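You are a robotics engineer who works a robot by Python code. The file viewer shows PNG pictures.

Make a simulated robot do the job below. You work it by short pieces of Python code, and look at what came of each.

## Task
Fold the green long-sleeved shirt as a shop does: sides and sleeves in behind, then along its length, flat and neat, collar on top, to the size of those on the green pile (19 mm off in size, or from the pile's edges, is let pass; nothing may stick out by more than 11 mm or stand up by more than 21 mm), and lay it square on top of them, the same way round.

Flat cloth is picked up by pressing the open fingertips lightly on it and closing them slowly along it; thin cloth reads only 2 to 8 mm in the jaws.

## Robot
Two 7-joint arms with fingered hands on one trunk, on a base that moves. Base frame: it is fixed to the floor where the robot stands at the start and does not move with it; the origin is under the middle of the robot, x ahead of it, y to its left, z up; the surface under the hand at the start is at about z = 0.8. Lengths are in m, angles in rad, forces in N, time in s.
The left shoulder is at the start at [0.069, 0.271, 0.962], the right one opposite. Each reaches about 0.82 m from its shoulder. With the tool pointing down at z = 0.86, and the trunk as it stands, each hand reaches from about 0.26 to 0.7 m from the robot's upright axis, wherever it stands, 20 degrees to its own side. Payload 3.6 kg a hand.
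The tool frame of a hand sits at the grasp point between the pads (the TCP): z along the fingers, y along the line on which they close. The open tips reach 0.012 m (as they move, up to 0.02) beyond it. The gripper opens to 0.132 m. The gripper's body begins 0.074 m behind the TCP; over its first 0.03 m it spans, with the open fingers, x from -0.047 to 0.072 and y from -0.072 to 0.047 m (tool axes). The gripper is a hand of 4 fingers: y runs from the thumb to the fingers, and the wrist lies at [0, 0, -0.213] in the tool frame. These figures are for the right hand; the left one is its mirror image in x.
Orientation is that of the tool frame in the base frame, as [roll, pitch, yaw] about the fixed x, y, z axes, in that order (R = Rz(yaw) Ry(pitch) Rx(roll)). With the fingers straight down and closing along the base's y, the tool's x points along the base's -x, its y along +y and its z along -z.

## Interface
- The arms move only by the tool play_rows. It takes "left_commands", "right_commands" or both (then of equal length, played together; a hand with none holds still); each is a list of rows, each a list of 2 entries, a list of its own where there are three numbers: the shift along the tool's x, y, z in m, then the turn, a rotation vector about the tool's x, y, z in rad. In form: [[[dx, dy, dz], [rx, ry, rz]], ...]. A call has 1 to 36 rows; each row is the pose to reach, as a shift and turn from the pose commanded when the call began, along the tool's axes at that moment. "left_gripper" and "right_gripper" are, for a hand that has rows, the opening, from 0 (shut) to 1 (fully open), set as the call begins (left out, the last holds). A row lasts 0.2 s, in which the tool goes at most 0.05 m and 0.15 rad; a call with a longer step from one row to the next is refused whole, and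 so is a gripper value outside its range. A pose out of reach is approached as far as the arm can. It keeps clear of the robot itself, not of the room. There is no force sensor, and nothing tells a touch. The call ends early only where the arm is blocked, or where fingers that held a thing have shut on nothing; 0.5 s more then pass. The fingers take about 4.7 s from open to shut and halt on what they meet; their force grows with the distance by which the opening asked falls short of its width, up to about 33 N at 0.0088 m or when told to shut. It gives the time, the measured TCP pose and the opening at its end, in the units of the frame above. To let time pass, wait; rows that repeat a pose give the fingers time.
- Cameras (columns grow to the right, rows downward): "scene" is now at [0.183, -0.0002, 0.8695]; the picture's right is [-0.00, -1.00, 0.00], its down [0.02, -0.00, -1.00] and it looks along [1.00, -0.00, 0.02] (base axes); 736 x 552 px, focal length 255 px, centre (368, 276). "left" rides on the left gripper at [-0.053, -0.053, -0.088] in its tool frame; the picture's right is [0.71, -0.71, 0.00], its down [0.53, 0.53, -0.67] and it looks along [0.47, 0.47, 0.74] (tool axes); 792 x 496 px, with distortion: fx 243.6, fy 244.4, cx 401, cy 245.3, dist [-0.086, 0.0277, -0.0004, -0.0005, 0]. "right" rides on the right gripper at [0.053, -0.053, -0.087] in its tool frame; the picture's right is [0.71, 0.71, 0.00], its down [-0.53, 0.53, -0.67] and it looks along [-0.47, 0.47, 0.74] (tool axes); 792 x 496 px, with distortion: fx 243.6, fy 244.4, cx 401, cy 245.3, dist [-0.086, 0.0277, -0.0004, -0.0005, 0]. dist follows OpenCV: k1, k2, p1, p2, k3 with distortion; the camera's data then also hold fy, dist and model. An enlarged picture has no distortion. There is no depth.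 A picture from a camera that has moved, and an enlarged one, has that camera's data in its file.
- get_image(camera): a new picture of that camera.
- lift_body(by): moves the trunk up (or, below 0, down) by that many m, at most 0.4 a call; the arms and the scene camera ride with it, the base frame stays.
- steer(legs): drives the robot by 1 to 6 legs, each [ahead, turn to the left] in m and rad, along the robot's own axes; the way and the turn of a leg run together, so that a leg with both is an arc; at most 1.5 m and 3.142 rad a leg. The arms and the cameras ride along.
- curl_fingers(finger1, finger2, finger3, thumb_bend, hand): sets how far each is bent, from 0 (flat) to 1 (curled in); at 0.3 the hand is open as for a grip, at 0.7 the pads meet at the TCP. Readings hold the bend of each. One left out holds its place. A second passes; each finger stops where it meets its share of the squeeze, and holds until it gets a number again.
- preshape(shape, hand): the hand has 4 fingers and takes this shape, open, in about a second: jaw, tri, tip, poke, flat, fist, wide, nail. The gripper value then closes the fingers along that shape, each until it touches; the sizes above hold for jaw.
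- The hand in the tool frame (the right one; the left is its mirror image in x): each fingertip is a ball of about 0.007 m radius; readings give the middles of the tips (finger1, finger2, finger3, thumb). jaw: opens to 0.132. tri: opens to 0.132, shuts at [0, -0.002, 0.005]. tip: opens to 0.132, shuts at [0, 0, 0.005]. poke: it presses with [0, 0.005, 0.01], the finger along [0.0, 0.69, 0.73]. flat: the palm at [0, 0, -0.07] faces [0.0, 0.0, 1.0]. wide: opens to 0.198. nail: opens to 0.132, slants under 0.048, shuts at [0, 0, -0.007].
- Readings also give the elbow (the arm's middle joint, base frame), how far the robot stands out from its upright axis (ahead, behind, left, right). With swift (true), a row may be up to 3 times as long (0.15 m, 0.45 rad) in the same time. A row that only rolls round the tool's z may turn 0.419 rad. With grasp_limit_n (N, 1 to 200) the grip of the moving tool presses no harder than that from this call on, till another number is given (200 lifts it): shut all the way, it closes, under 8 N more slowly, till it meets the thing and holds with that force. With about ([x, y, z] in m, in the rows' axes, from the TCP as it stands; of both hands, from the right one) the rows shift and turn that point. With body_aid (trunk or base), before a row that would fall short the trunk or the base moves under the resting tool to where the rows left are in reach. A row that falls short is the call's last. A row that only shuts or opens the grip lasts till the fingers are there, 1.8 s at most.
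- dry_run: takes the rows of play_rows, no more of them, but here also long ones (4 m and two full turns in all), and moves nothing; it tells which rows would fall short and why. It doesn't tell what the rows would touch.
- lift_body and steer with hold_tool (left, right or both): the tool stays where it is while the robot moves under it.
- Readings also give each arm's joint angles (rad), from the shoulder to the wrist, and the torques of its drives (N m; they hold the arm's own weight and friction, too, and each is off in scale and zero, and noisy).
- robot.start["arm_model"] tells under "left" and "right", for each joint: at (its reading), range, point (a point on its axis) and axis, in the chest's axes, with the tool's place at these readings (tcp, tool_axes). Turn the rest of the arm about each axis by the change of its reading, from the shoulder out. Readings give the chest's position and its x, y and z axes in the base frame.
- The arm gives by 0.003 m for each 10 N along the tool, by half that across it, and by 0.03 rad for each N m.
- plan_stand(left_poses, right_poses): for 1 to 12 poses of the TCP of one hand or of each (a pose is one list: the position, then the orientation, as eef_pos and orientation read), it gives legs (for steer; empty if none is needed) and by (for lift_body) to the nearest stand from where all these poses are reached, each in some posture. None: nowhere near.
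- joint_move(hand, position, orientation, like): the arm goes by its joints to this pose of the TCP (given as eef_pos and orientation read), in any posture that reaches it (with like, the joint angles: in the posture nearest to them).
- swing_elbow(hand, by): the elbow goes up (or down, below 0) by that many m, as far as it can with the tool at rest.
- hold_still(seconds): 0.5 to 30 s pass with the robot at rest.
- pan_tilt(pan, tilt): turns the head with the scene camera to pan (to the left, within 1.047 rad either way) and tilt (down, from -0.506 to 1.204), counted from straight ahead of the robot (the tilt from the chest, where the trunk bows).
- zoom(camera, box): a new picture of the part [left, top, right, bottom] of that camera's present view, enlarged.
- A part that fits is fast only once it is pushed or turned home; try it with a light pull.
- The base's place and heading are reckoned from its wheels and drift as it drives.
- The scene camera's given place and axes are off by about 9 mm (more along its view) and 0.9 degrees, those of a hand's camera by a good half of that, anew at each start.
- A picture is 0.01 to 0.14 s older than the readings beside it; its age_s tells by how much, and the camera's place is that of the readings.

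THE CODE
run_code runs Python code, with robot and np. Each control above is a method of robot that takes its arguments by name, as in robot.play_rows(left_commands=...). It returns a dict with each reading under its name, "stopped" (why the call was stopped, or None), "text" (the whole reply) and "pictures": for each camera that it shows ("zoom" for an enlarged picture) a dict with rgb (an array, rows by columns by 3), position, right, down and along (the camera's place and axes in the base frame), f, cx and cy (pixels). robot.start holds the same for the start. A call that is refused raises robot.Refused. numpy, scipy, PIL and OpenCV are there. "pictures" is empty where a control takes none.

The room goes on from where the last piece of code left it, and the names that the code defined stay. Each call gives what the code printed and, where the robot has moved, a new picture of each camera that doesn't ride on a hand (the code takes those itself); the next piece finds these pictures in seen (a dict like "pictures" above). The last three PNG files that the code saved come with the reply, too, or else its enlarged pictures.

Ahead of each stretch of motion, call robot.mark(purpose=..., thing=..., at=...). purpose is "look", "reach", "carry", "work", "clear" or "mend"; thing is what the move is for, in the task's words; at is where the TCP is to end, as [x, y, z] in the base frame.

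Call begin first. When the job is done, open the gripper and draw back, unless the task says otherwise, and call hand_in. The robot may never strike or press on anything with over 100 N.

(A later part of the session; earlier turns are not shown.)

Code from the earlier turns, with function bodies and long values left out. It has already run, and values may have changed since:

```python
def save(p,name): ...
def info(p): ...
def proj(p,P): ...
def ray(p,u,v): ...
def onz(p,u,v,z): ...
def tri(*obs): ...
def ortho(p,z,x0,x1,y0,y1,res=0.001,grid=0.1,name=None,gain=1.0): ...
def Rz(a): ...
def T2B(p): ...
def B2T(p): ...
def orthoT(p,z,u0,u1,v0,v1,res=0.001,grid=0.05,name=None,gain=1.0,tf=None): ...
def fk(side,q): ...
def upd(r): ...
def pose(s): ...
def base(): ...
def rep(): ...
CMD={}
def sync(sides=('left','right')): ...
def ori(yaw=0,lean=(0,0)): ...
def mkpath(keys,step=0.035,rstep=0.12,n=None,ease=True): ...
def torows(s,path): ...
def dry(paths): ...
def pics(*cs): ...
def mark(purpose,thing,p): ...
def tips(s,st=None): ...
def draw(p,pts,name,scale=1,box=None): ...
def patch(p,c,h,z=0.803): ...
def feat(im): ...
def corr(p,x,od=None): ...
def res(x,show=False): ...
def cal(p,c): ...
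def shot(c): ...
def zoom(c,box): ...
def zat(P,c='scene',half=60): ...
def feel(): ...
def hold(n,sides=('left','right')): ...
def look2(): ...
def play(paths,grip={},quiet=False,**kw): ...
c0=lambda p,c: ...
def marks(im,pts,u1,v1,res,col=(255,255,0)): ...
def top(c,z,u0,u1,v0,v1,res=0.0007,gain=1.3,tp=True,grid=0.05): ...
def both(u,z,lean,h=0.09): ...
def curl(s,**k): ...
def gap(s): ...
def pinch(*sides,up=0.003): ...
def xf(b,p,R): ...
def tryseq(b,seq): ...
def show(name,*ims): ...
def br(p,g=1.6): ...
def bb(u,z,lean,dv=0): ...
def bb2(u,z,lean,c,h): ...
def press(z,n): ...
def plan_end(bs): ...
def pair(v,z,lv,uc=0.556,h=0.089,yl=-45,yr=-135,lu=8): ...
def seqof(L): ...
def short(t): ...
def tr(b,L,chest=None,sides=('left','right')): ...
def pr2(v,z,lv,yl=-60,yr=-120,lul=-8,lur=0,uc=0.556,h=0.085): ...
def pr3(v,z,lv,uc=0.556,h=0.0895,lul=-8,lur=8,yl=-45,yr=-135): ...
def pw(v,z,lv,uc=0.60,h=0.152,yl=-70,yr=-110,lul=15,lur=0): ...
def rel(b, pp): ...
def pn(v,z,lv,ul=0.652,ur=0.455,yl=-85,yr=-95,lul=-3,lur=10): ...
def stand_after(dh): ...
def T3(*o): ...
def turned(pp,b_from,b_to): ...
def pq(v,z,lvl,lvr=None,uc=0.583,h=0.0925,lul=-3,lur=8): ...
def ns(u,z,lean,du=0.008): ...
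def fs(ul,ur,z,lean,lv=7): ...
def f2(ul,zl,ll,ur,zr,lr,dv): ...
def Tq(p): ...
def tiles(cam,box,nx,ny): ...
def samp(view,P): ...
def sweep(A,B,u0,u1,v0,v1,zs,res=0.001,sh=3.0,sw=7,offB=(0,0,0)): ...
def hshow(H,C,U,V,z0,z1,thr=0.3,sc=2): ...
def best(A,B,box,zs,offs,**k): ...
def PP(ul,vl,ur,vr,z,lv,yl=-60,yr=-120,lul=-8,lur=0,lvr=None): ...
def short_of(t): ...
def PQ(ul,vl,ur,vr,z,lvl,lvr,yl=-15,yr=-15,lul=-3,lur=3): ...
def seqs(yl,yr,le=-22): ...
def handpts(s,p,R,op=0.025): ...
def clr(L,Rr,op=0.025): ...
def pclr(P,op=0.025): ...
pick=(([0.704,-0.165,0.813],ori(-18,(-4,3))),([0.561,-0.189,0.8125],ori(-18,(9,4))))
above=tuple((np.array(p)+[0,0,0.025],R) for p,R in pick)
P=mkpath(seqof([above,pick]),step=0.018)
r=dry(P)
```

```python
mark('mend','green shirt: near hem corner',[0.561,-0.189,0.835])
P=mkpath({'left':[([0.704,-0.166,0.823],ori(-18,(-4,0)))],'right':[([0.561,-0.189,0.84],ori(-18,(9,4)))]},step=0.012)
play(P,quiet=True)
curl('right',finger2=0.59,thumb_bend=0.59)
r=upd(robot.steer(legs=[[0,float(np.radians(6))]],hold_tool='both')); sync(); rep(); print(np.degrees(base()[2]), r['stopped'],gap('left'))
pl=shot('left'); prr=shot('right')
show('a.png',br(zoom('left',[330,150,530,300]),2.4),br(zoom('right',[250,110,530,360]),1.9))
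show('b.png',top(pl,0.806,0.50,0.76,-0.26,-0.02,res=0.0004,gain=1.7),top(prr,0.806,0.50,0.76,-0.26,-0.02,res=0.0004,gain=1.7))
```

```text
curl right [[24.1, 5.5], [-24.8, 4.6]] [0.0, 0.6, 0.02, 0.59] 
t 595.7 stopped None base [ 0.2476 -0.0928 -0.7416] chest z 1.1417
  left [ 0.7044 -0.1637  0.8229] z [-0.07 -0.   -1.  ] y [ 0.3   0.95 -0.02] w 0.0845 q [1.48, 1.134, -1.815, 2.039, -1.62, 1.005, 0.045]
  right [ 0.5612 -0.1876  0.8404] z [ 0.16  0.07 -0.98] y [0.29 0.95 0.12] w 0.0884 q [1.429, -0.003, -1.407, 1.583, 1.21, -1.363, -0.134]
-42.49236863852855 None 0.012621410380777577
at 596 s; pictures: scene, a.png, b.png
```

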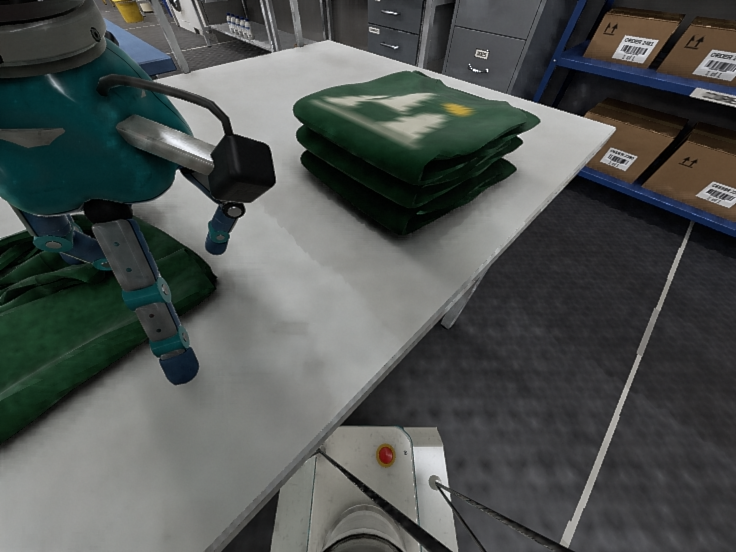

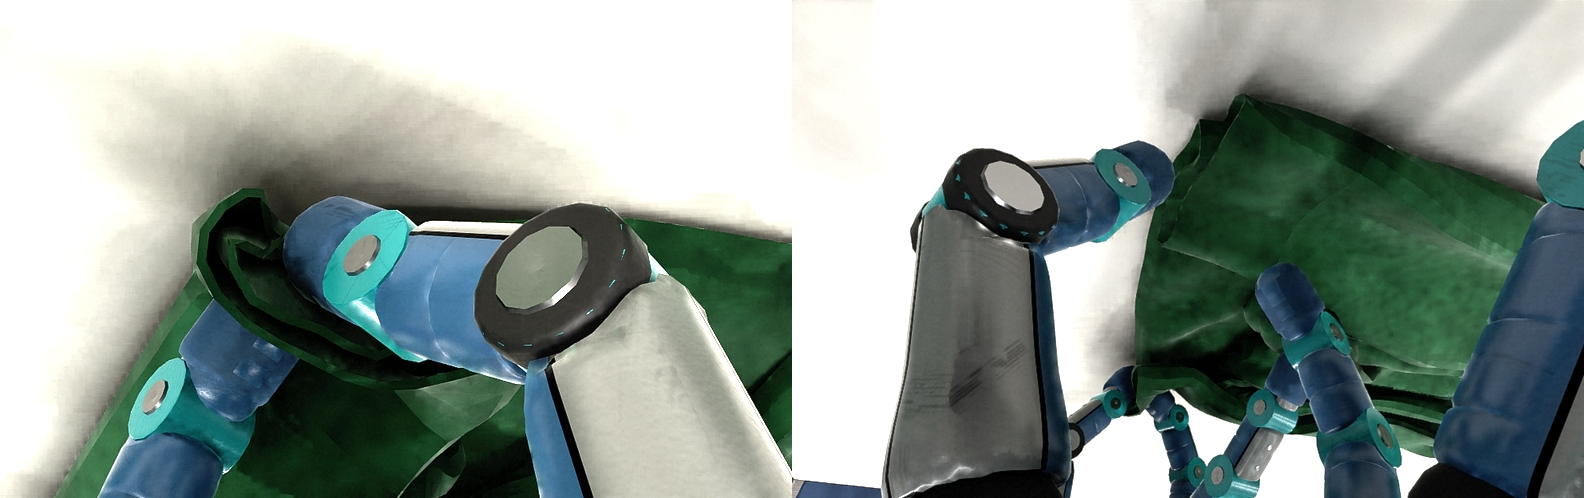

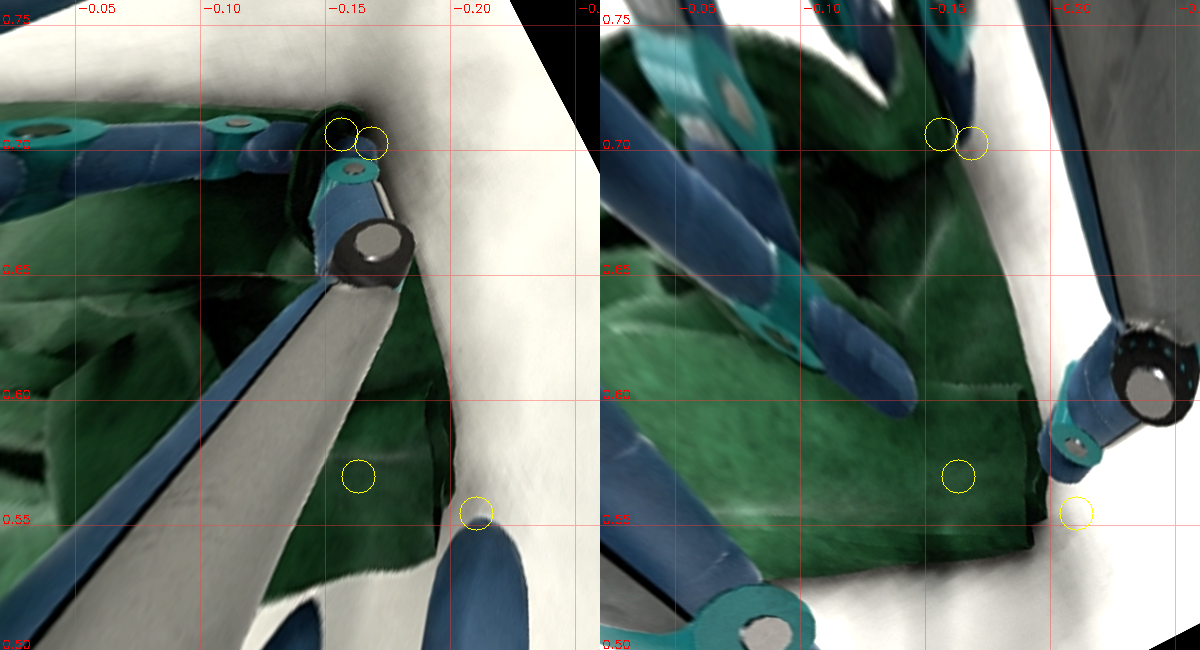

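```python
R1=ori(-18,(3,1))
P=mkpath({'right':[([0.559,-0.186,0.83],R1),([0.559,-0.186,0.8125],R1)]},step=0.012,rstep=0.06); print(min(clr(CMD['left'],b) for b in P['right']))
r=dry(P)
if 'every row' in r['text']:
    mark('reach','green shirt: near hem corner',[0.559,-0.186,0.8125])
    play(P,quiet=True); feel(); pinch('right'); feel()
    show('a.png',br(zoom('left',[330,150,630,350]),2.2),br(zoom('right',[280,150,480,300]),2.2))
```

```text
(0.016, 0, 2)
DRY 5 every row is in reach
right fingertips at the last pose, as now bent (base frame): [[0.487, -0.048, 0.82], [0.589, -0.031, 0.808], [0.683, -0.065, 0.828], [0.584, -0.081, 0.806]]
  left cmd [ 0.7044 -0.1637  0.8229] err [-0.2  0.2  0.1] tips [[7.5, 2.2], [-4.9, 4.5]] w 0.0845 tq [11.29, 4.1, 5.3, 0.03]
  right cmd [ 0.559  -0.186   0.8125] err [0.2 0.5 1.4] tips [[25.2, 5.5], [-24.8, 4.6]] w 0.0884 tq [13.36, 1.02, 3.32, 0.34]
 curl right [[11.8, 3.4], [-1.0, 1.8]] [0.0, 0.68, 0.02, 0.72] 
gaps [np.float64(0.0129)]
  left cmd [ 0.7044 -0.1637  0.8229] err [-0.1  0.2  0. ] tips [[7.5, 2.2], [-4.9, 4.5]] w 0.0845 tq [11.45, 4.04, 5.16, 0.14]
  right cmd [ 0.559  -0.186   0.8125] err [0.1 0.7 0.5] tips [[11.8, 3.4], [-1.0, 1.8]] w 0.0848 tq [14.76, 1.05, 4.13, 0.46]
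at 598 s; pictures: scene, a.png
```

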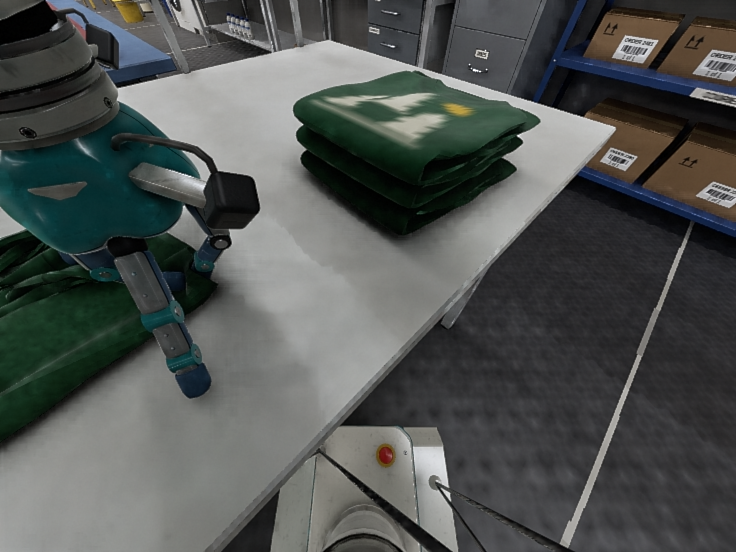

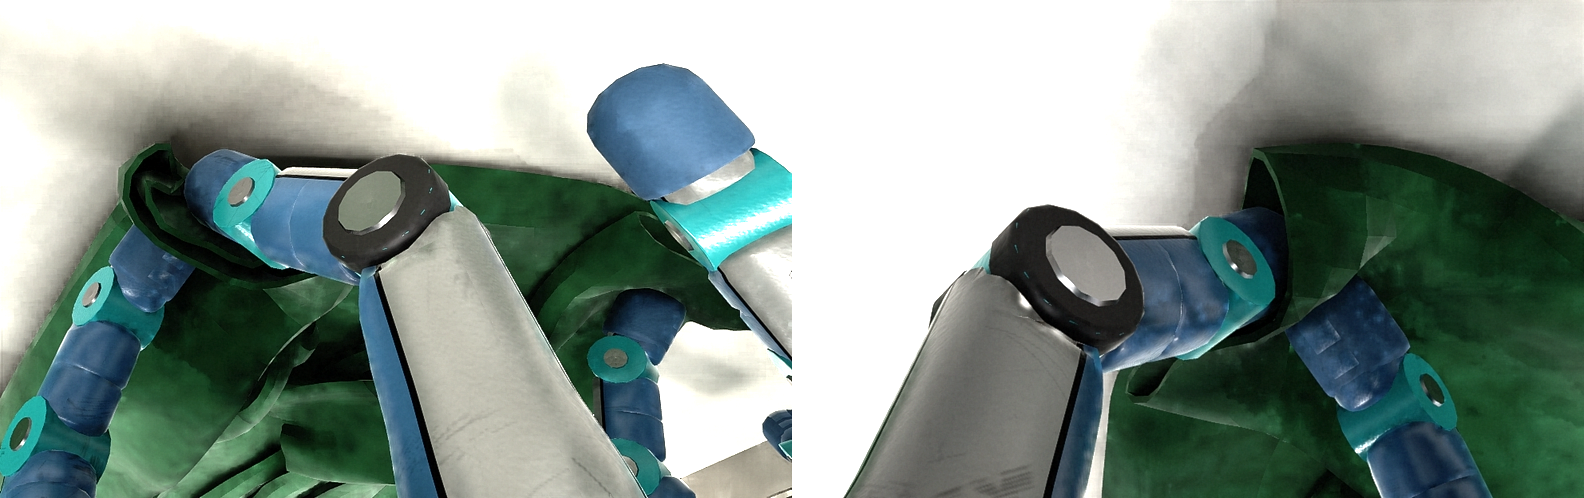

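```python
k=dict(yl=-18,yr=-18)
L=[PQ(0.698,-0.172,0.553,-0.190,0.828,-2,-1,**k),PQ(0.655,-0.208,0.510,-0.216,0.835,-6,-4,**k),PQ(0.622,-0.258,0.477,-0.259,0.842,-10,-8,**k)]
P=mkpath(seqof(L),step=0.014); print(pclr(P,0.007)); r=dry(P)
if 'every row' in r['text']:
    mark('carry','green shirt: in line with the pile',L[-1][1][0])
    play(P); print(gap('left'),gap('right'))
    pl=shot('left'); prr=shot('right')
    show('a.png',br(pl,1.6),br(prr,1.6))
    show('b.png',top(pl,0.812,0.42,0.76,-0.30,0.22,res=0.0007,gain=1.7),top(prr,0.812,0.42,0.76,-0.30,0.22,res=0.0007,gain=1.7))
```

```text
(0.02, 0, 2)
DRY 12 every row is in reach
left fingertips at the last pose, as now bent (base frame): [[0.762, -0.119, 0.854], [0.665, -0.105, 0.839], [0.566, -0.102, 0.853], [0.663, -0.118, 0.839]]
right fingertips at the last pose, as now bent (base frame): [[0.424, -0.136, 0.844], [0.524, -0.134, 0.837], [0.619, -0.153, 0.862], [0.523, -0.148, 0.84]]
t 601.4 stopped None base [ 0.2476 -0.0928 -0.7416] chest z 1.1416
  left [ 0.6218 -0.2579  0.8423] z [-0.05 -0.17 -0.98] y [ 0.31  0.93 -0.18] w 0.0845 q [1.518, 0.892, -1.719, 2.084, -1.792, 0.967, 0.414]
  right [ 0.4769 -0.2591  0.8422] z [ 0.05 -0.14 -0.99] y [ 0.31  0.94 -0.12] w 0.0848 q [1.452, 0.164, -1.484, 1.894, 1.246, -1.569, 0.023]
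0.012621410380777577 0.014716657229140047
at 601 s; pictures: scene, a.png, b.png
```

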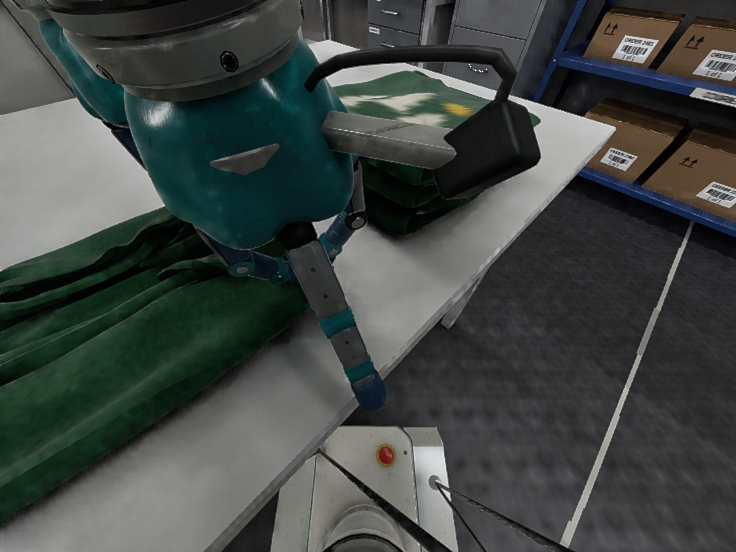

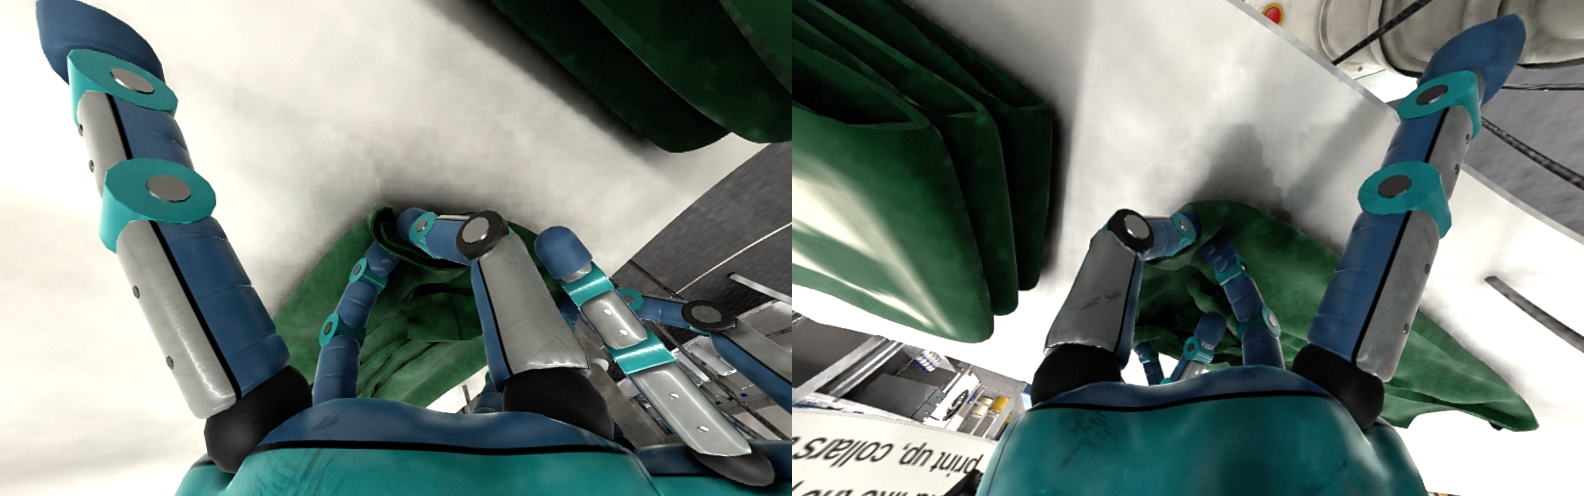

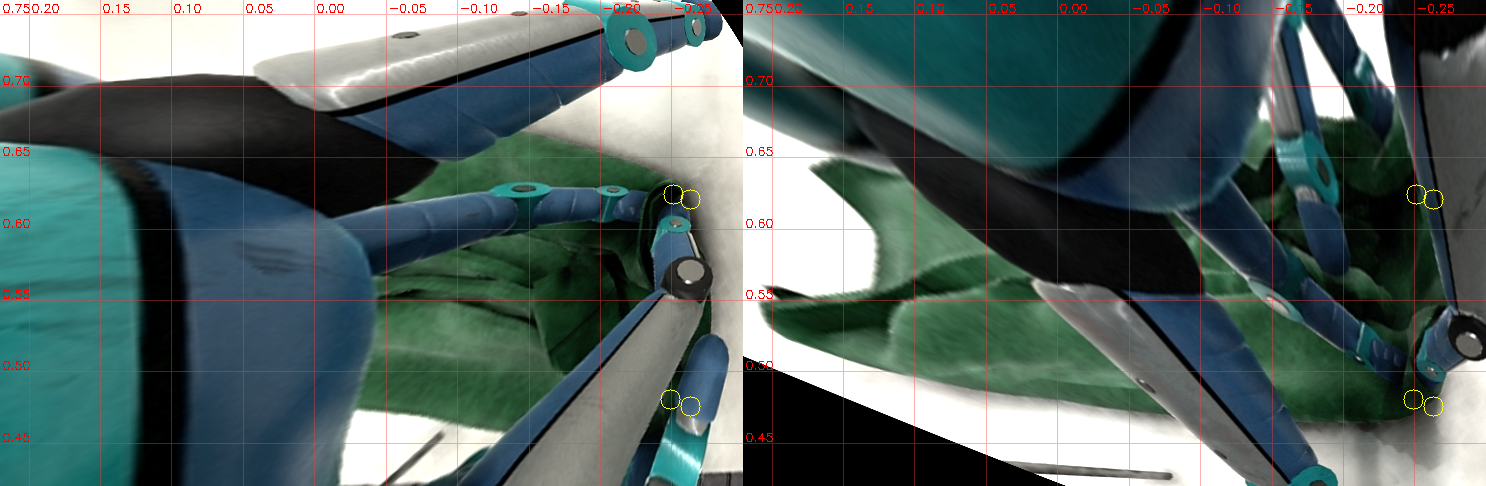

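```python
hemL=[PQ(0.628,-0.30,0.483,-0.30,0.90,-12,-10,**k),PQ(0.632,-0.37,0.487,-0.37,0.925,-14,-10,**k),PQ(0.634,-0.56,0.489,-0.56,0.91,-18,-8,**k),PQ(0.634,-0.575,0.489,-0.575,0.88,-15,-5,**k)]
shL=[PQ(0.635,-0.185,0.49,-0.185,0.86,0,0,**k),PQ(0.635,-0.185,0.49,-0.185,0.812,0,0,**k),PQ(0.635,-0.3,0.49,-0.3,1.04,-5,0,**k),PQ(0.635,-0.42,0.49,-0.42,1.07,-10,0,**k),PQ(0.635,-0.57,0.49,-0.57,0.92,-15,0,**k)]
for dh in (-5,-7,-9,-11):
    b=stand_after(dh); print(dh,np.round(b,3),'hem',tr(b,hemL),'| sh',tr(b,shL))
```

```text
-5 [  0.256  -0.09  -47.492] hem OK | sh OK
-7 [  0.257  -0.089 -49.492] hem OK | sh OK
-9 [  0.258  -0.089 -51.492] hem OK | sh OK
-11 [  0.259  -0.088 -53.492] hem OK | sh r[2] e robot's body 0.021/0.0
at 601 s; pictures: scene
```

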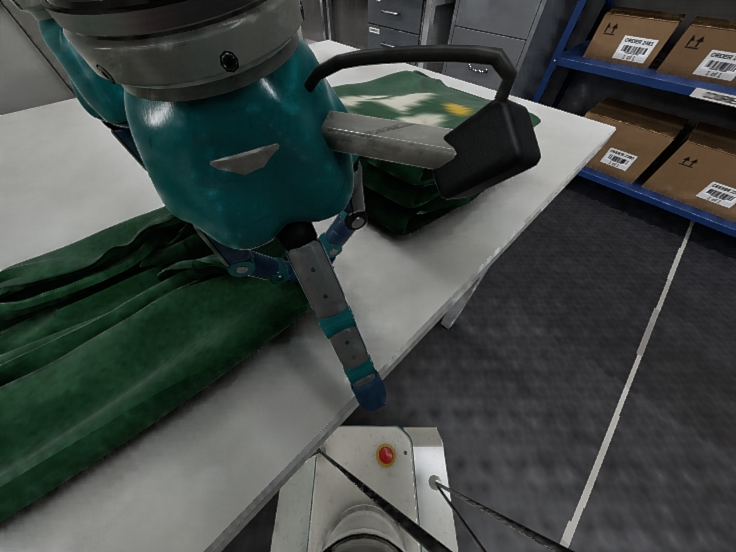

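```python
mark('carry','green shirt: hem over the pile',[0.487,-0.40,0.925])
r=upd(robot.steer(legs=[[0,float(np.radians(-7))]],hold_tool='both')); sync(); rep(); print(np.degrees(base()[2]), r['stopped'],gap('left'),gap('right'))
L=[PQ(0.626,-0.305,0.481,-0.305,0.90,-14,-12,**k),PQ(0.630,-0.355,0.485,-0.355,0.922,-16,-13,**k),PQ(0.632,-0.42,0.487,-0.42,0.922,-17,-12,**k)]
P=mkpath(seqof(L),step=0.018); print(pclr(P,0.007)); r=dry(P)
if 'every row' in r['text'] and min(gap('left'),gap('right'))>0.011:
    play(P); print(gap('left'),gap('right'))
    pl=shot('left'); prr=shot('right')
    show('a.png',br(pl,1.6),br(prr,1.6))
```

```text
t 603.6 stopped None base [ 0.2563 -0.0904 -0.8706] chest z 1.1415
  left [ 0.6218 -0.2589  0.8424] z [-0.05 -0.18 -0.98] y [ 0.3   0.94 -0.18] w 0.0845 q [1.482, 1.025, -1.731, 2.213, -1.885, 0.979, 0.56]
  right [ 0.4772 -0.2601  0.8423] z [ 0.05 -0.14 -0.99] y [ 0.32  0.94 -0.12] w 0.0848 q [1.477, 0.087, -1.484, 1.824, 1.248, -1.552, -0.086]
-49.88352419571618 None 0.012621410380777577 0.014716657229140047
(0.021, 0, 2)
DRY 13 every row is in reach
left fingertips at the last pose, as now bent (base frame): [[0.807, -0.273, 0.938], [0.711, -0.261, 0.918], [0.612, -0.256, 0.929], [0.71, -0.274, 0.92]]
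right fingertips at the last pose, as now bent (base frame): [[0.469, -0.291, 0.922], [0.57, -0.291, 0.917], [0.664, -0.306, 0.944], [0.568, -0.305, 0.92]]
t 606.5 stopped None base [ 0.2563 -0.0904 -0.8706] chest z 1.141
  left [ 0.6324 -0.4207  0.9218] z [-0.05 -0.29 -0.96] y [ 0.3   0.91 -0.29] w 0.0845 q [1.63, 0.764, -1.571, 1.723, -1.58, 1.025, 0.295]
  right [ 0.487  -0.4203  0.9217] z [ 0.05 -0.21 -0.98] y [ 0.31  0.93 -0.18] w 0.0848 q [1.545, 0.476, -1.353, 1.848, 1.361, -1.6, -0.452]
0.012621410380777577 0.014716657229140047
at 607 s; pictures: scene, a.png
```

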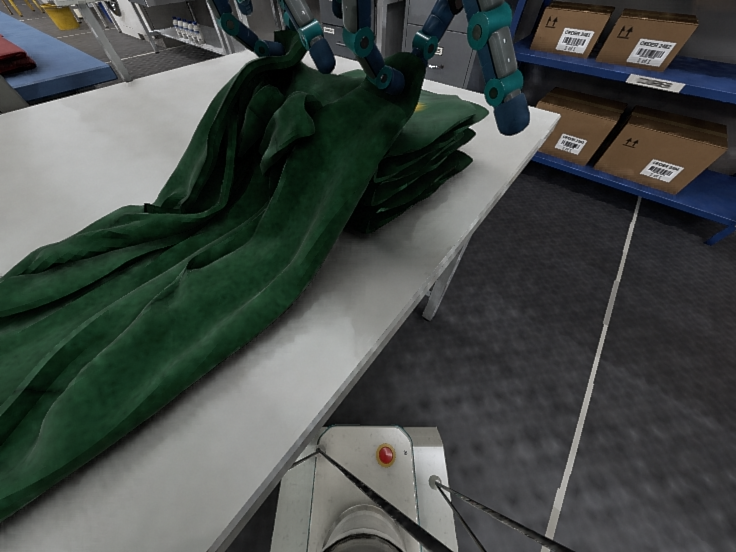

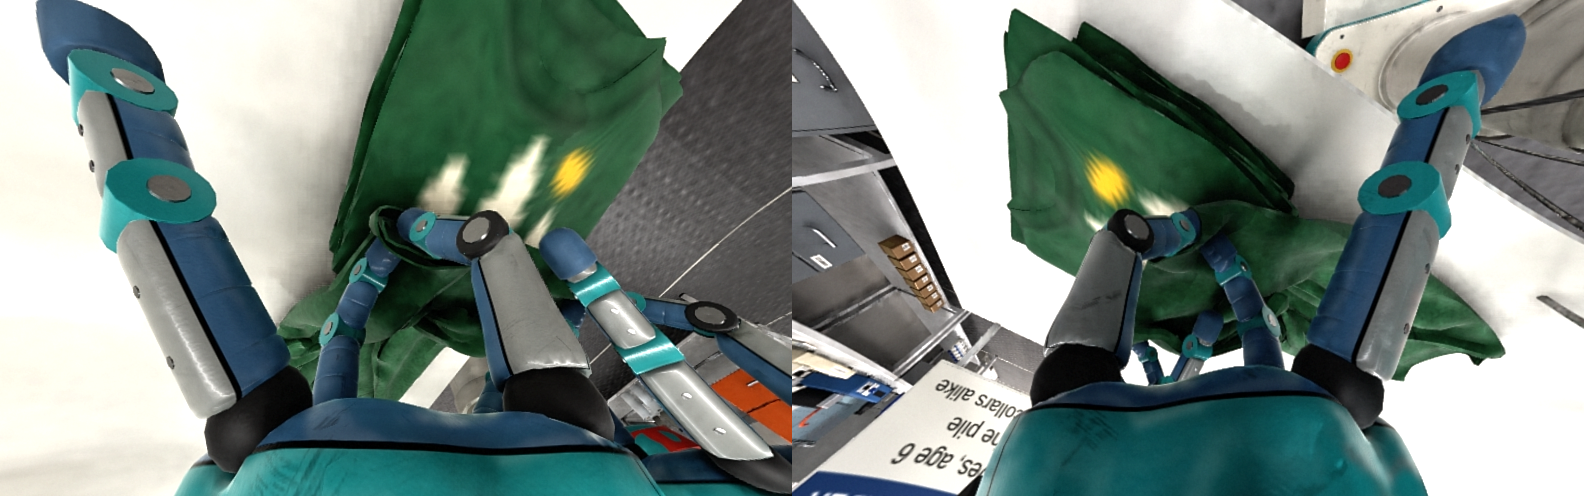

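```python
show('b.png',top(pl,0.862,0.42,0.72,-0.62,-0.32,res=0.0005,gain=1.7),top(prr,0.862,0.42,0.72,-0.62,-0.32,res=0.0005,gain=1.7))
print('near hem corner',T3((pl,665,39),(prr,222,9)))
print('near tip',T3((pl,681,72),(prr,209,92)))
```

```text
near hem corner (array([ 0.4736, -0.6074,  0.818 ]), [0.0061, 0.0061])
near tip (array([ 0.5022, -0.5642,  0.8752]), [0.0019, 0.0019])
at 607 s; pictures: b.png
```

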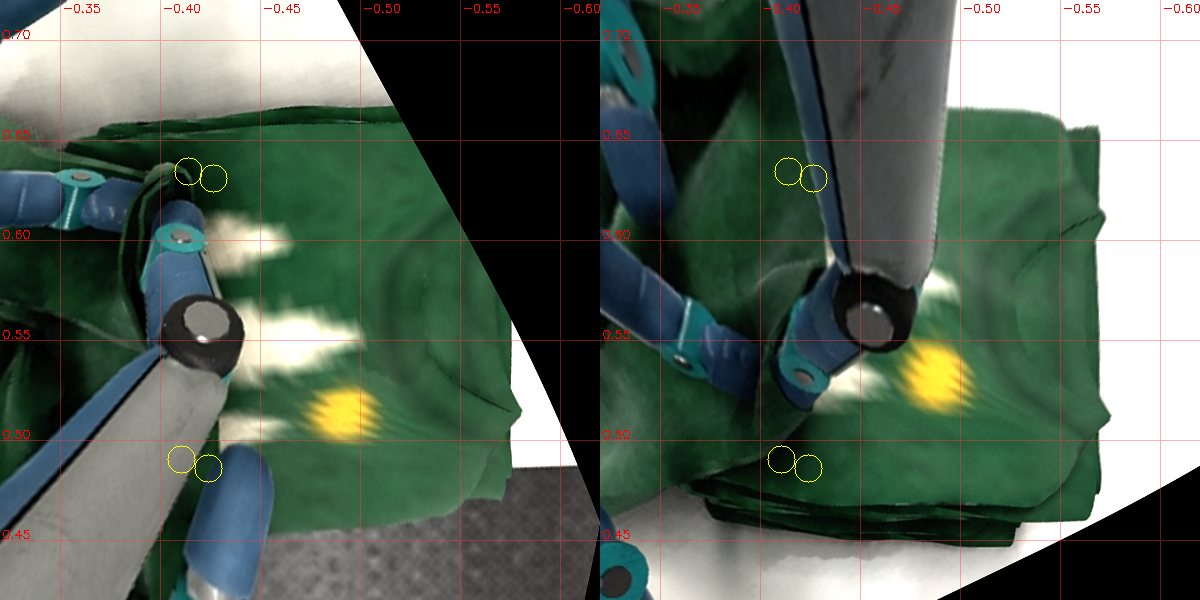

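```python
L=[PQ(0.6315,-0.50,0.4865,-0.502,0.912,-17,-9,**k),PQ(0.6315,-0.545,0.4865,-0.549,0.895,-15,-4,**k)]
P=mkpath(seqof(L),step=0.016); print(pclr(P,0.007)); r=dry(P)
if 'every row' in r['text']:
    mark('carry','green shirt: hem to the end of the pile',L[-1][1][0])
    play(P); print(gap('left'),gap('right'))
    pl=shot('left'); prr=shot('right')
    show('a.png',br(pl,1.6),br(prr,1.6))
    show('b.png',top(pl,0.865,0.42,0.72,-0.62,-0.32,res=0.0005,gain=1.7),top(prr,0.865,0.42,0.72,-0.62,-0.32,res=0.0005,gain=1.7))
```

```text
(0.022, 0, 2)
DRY 10 every row is in reach
left fingertips at the last pose, as now bent (base frame): [[0.835, -0.395, 0.91], [0.738, -0.383, 0.891], [0.64, -0.379, 0.904], [0.737, -0.396, 0.893]]
right fingertips at the last pose, as now bent (base frame): [[0.498, -0.418, 0.899], [0.598, -0.416, 0.891], [0.694, -0.434, 0.913], [0.597, -0.431, 0.892]]
t 609.1 stopped None base [ 0.2563 -0.0904 -0.8706] chest z 1.1414
  left [ 0.6316 -0.5442  0.8985] z [-0.05 -0.26 -0.96] y [ 0.3   0.92 -0.26] w 0.0845 q [1.602, 0.314, -1.508, 0.944, -1.438, 1.114, -0.086]
  right [ 0.4865 -0.5481  0.8961] z [ 0.06 -0.07 -1.  ] y [ 0.31  0.95 -0.05] w 0.0848 q [1.415, 0.67, -1.312, 1.581, 1.422, -1.45, -0.929]
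0.014185203558638133 0.014716657229140047
at 609 s; pictures: scene, a.png, b.png
```

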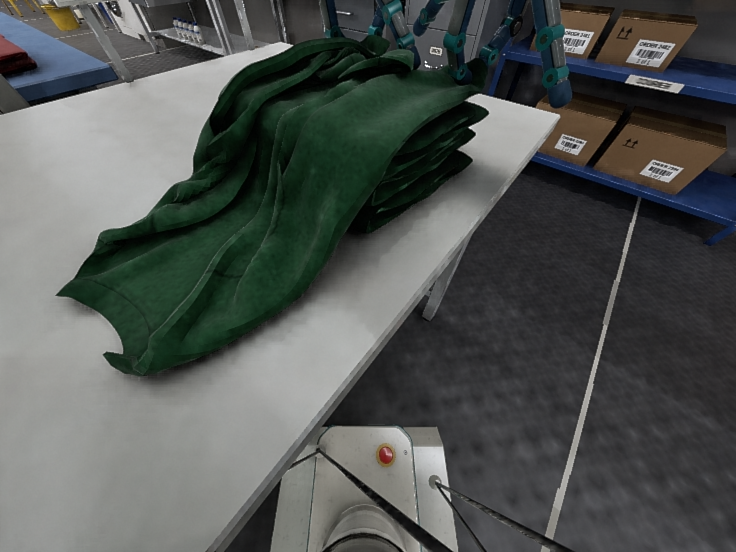

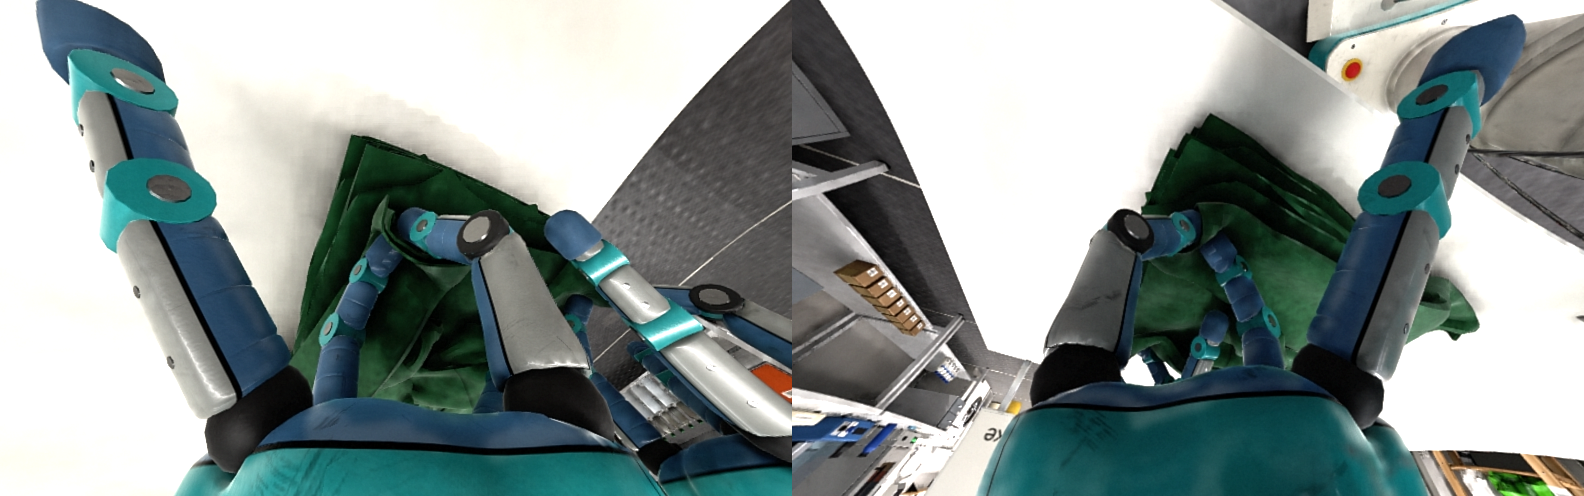

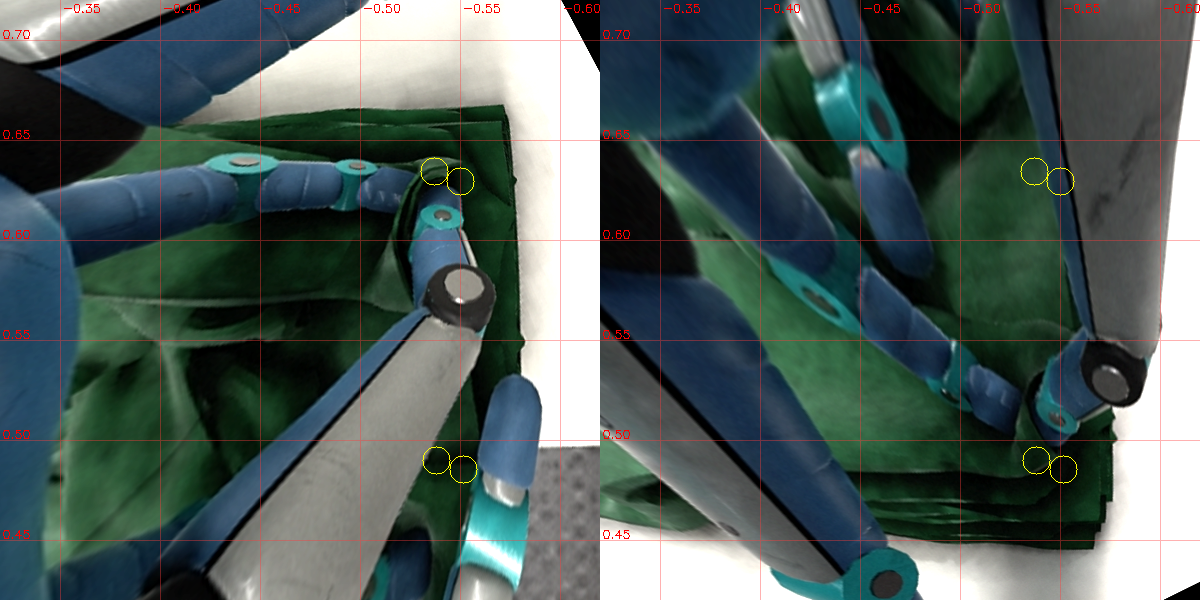

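```python
feel()
show('a.png',br(zoom('scene',[300,10,520,175]),2.2),br(zoom('left',[300,110,620,330]),2.4))
show('b.png',br(zoom('right',[300,100,560,300]),2.2),br(zoom('scene',[40,20,500,390]),1.8))
```

```text
left cmd [ 0.6315 -0.545   0.895 ] err [0.1 0.8 3.5] tips [[8.1, 1.5], [-5.9, 3.6]] w 0.0845 tq [13.75, 3.81, 3.68, -0.68]
  right cmd [ 0.4865 -0.549   0.895 ] err [0.  0.9 1.1] tips [[10.7, 3.4], [-4.0, 2.7]] w 0.0848 tq [18.02, 5.06, 3.9, -0.46]
at 609 s; pictures: a.png, b.png
```

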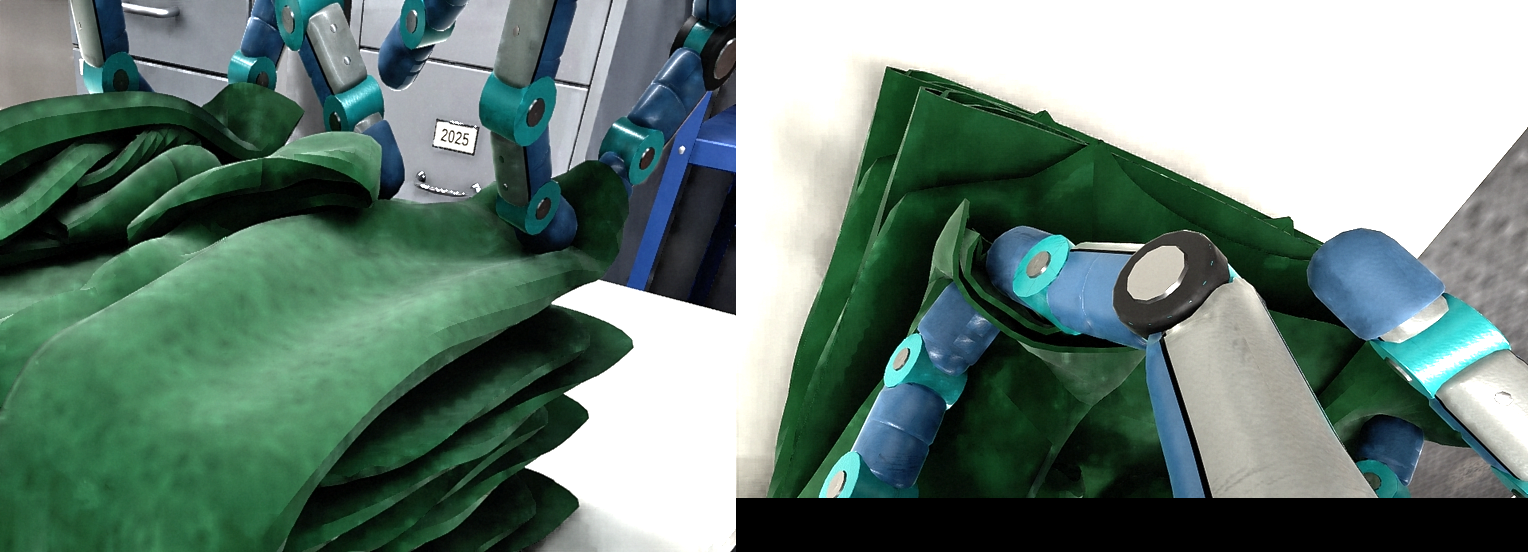

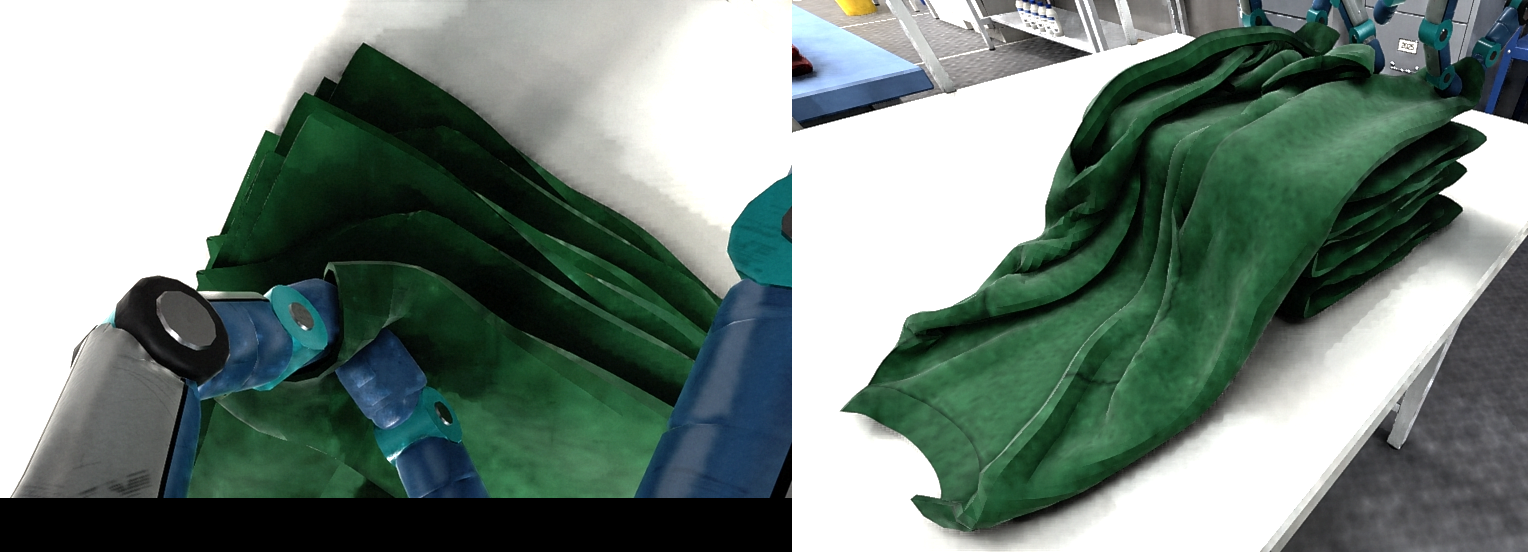

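```python
show('b.png',top(pl,0.888,0.44,0.70,-0.60,-0.40,res=0.0003,gain=2.4),top(prr,0.888,0.44,0.70,-0.60,-0.40,res=0.0003,gain=2.2))
ps=shot('scene')
show('c.png',top(ps,0.808,0.40,0.75,-0.40,-0.10,res=0.0005,gain=1.8,tp=False))
```

```text
at 609 s; pictures: b.png, c.png
```

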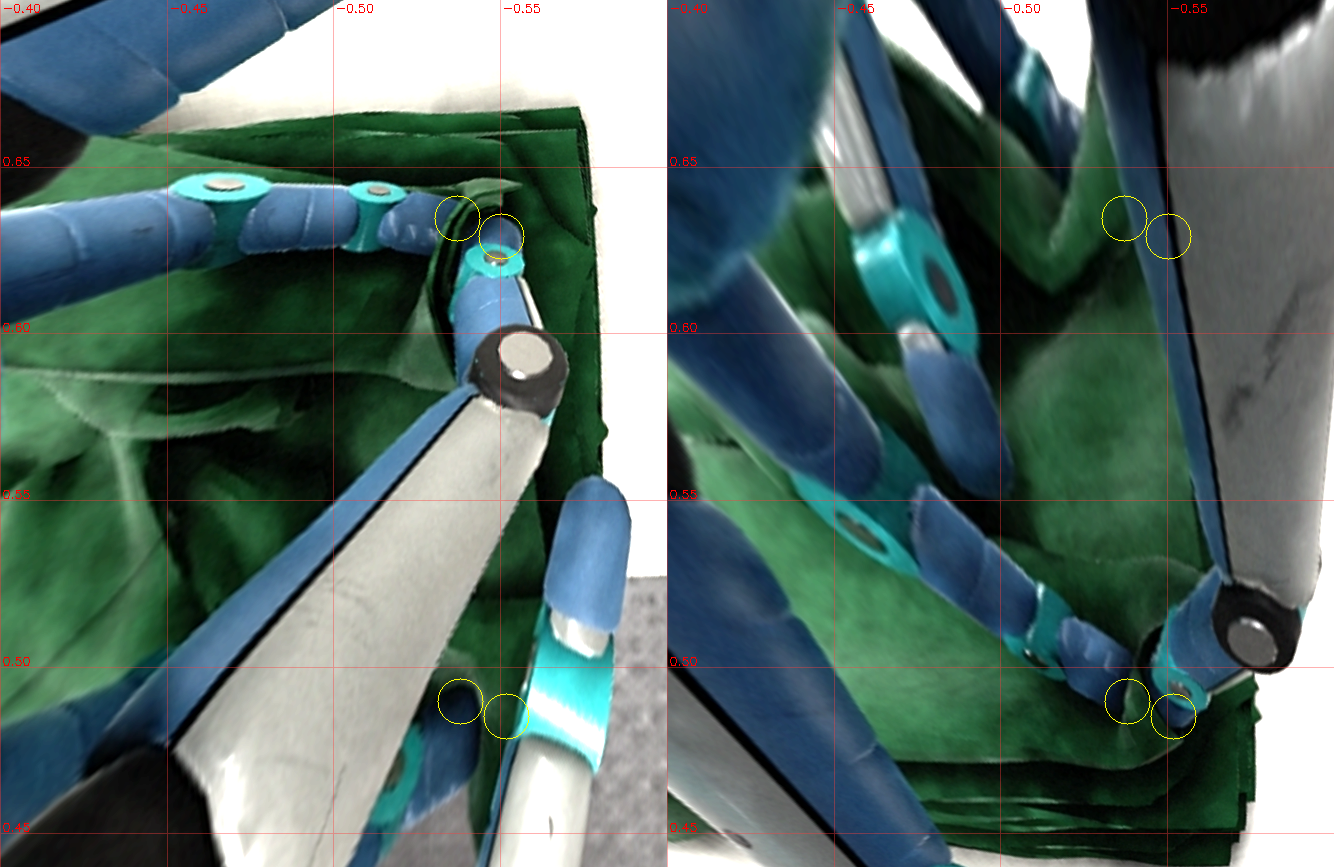

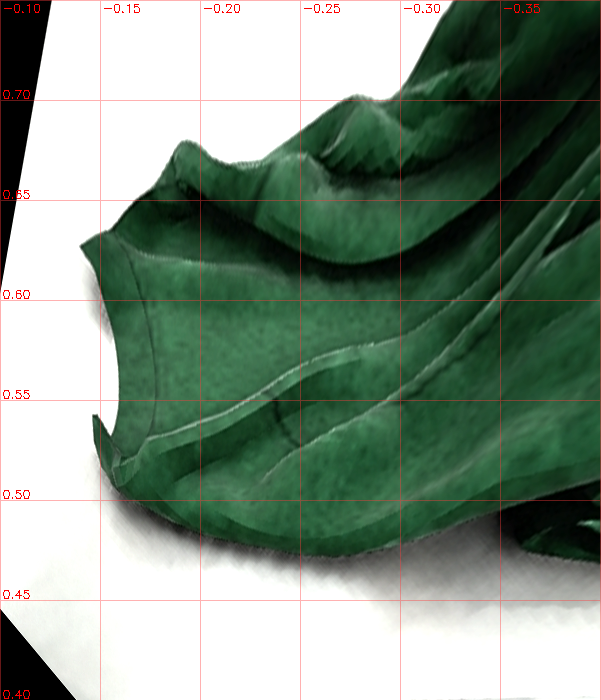

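```python
L=[PQ(0.633,-0.555,0.486,-0.554,0.902,-13,-2,**k)]
P=mkpath(seqof(L),step=0.004,rstep=0.02); r=dry(P)
L2=[PQ(0.634,-0.572,0.486,-0.571,0.903,-13,0,**k),PQ(0.634,-0.578,0.486,-0.577,0.912,-14,0,**k),PQ(0.634,-0.565,0.486,-0.565,0.95,-15,-3,**k)]
r2=dry(mkpath(seqof(L+L2),step=0.01))
if 'every row' in r['text'] and 'every row' in r2['text']:
    play(P,quiet=True); feel()
    mark('clear','green shirt: hem corners',L2[-1][1][0])
    curl('left',thumb_bend=0.56,finger2=0.70); curl('right',thumb_bend=0.56,finger2=0.70)
    play(mkpath(seqof(L2),step=0.011))
    pl=shot('left'); prr=shot('right')
    show('a.png',br(zoom('scene',[200,0,520,240]),2.0),br(zoom('left',[280,60,640,330]),2.2))
    show('b.png',top(pl,0.888,0.42,0.70,-0.61,-0.33,res=0.0004,gain=2.2),top(prr,0.888,0.42,0.70,-0.61,-0.33,res=0.0004,gain=2.0))
```

```text
DRY 5 every row is in reach
left fingertips at the last pose, as now bent (base frame): [[0.839, -0.405, 0.916], [0.742, -0.392, 0.899], [0.644, -0.388, 0.912], [0.741, -0.406, 0.9]]
right fingertips at the last pose, as now bent (base frame): [[0.498, -0.423, 0.908], [0.599, -0.421, 0.899], [0.694, -0.44, 0.919], [0.597, -0.436, 0.899]]
DRY 10 every row is in reach
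left fingertips at the last pose, as now bent (base frame): [[0.842, -0.414, 0.965], [0.745, -0.402, 0.947], [0.647, -0.398, 0.959], [0.744, -0.416, 0.948]]
right fingertips at the last pose, as now bent (base frame): [[0.501, -0.433, 0.955], [0.601, -0.432, 0.946], [0.697, -0.45, 0.967], [0.6, -0.447, 0.947]]
  left cmd [ 0.633 -0.555  0.902] err [-0.2  0.6  0. ] tips [[8.1, 1.5], [-4.9, 3.8]] w 0.0845 tq [16.76, 5.06, 4.02, -0.88]
  right cmd [ 0.486 -0.554  0.902] err [-0.1 -0.4 -0.2] tips [[10.7, 3.4], [-4.0, 2.7]] w 0.0848 tq [19.0, 3.65, 4.79, -0.45]
 curl left [[5.5, 4.8], [-29.9, 4.8]] [0.0, 0.71, 0.01, 0.56] 
 curl right [[6.9, 5.8], [-29.7, 5.1]] [0.0, 0.7, 0.02, 0.56] 
t 614.3 stopped None base [ 0.2562 -0.0905 -0.8706] chest z 1.1413
  left [ 0.634  -0.5647  0.9497] z [-0.05 -0.26 -0.96] y [ 0.3   0.92 -0.26] w 0.0891 q [1.684, 0.255, -1.457, 0.773, -1.375, 1.216, -0.18]
  right [ 0.4861 -0.565   0.9499] z [ 0.05 -0.05 -1.  ] y [ 0.31  0.95 -0.03] w 0.0898 q [1.496, 0.712, -1.265, 1.541, 1.534, -1.524, -1.005]
at 614 s; pictures: scene, a.png, b.png
```

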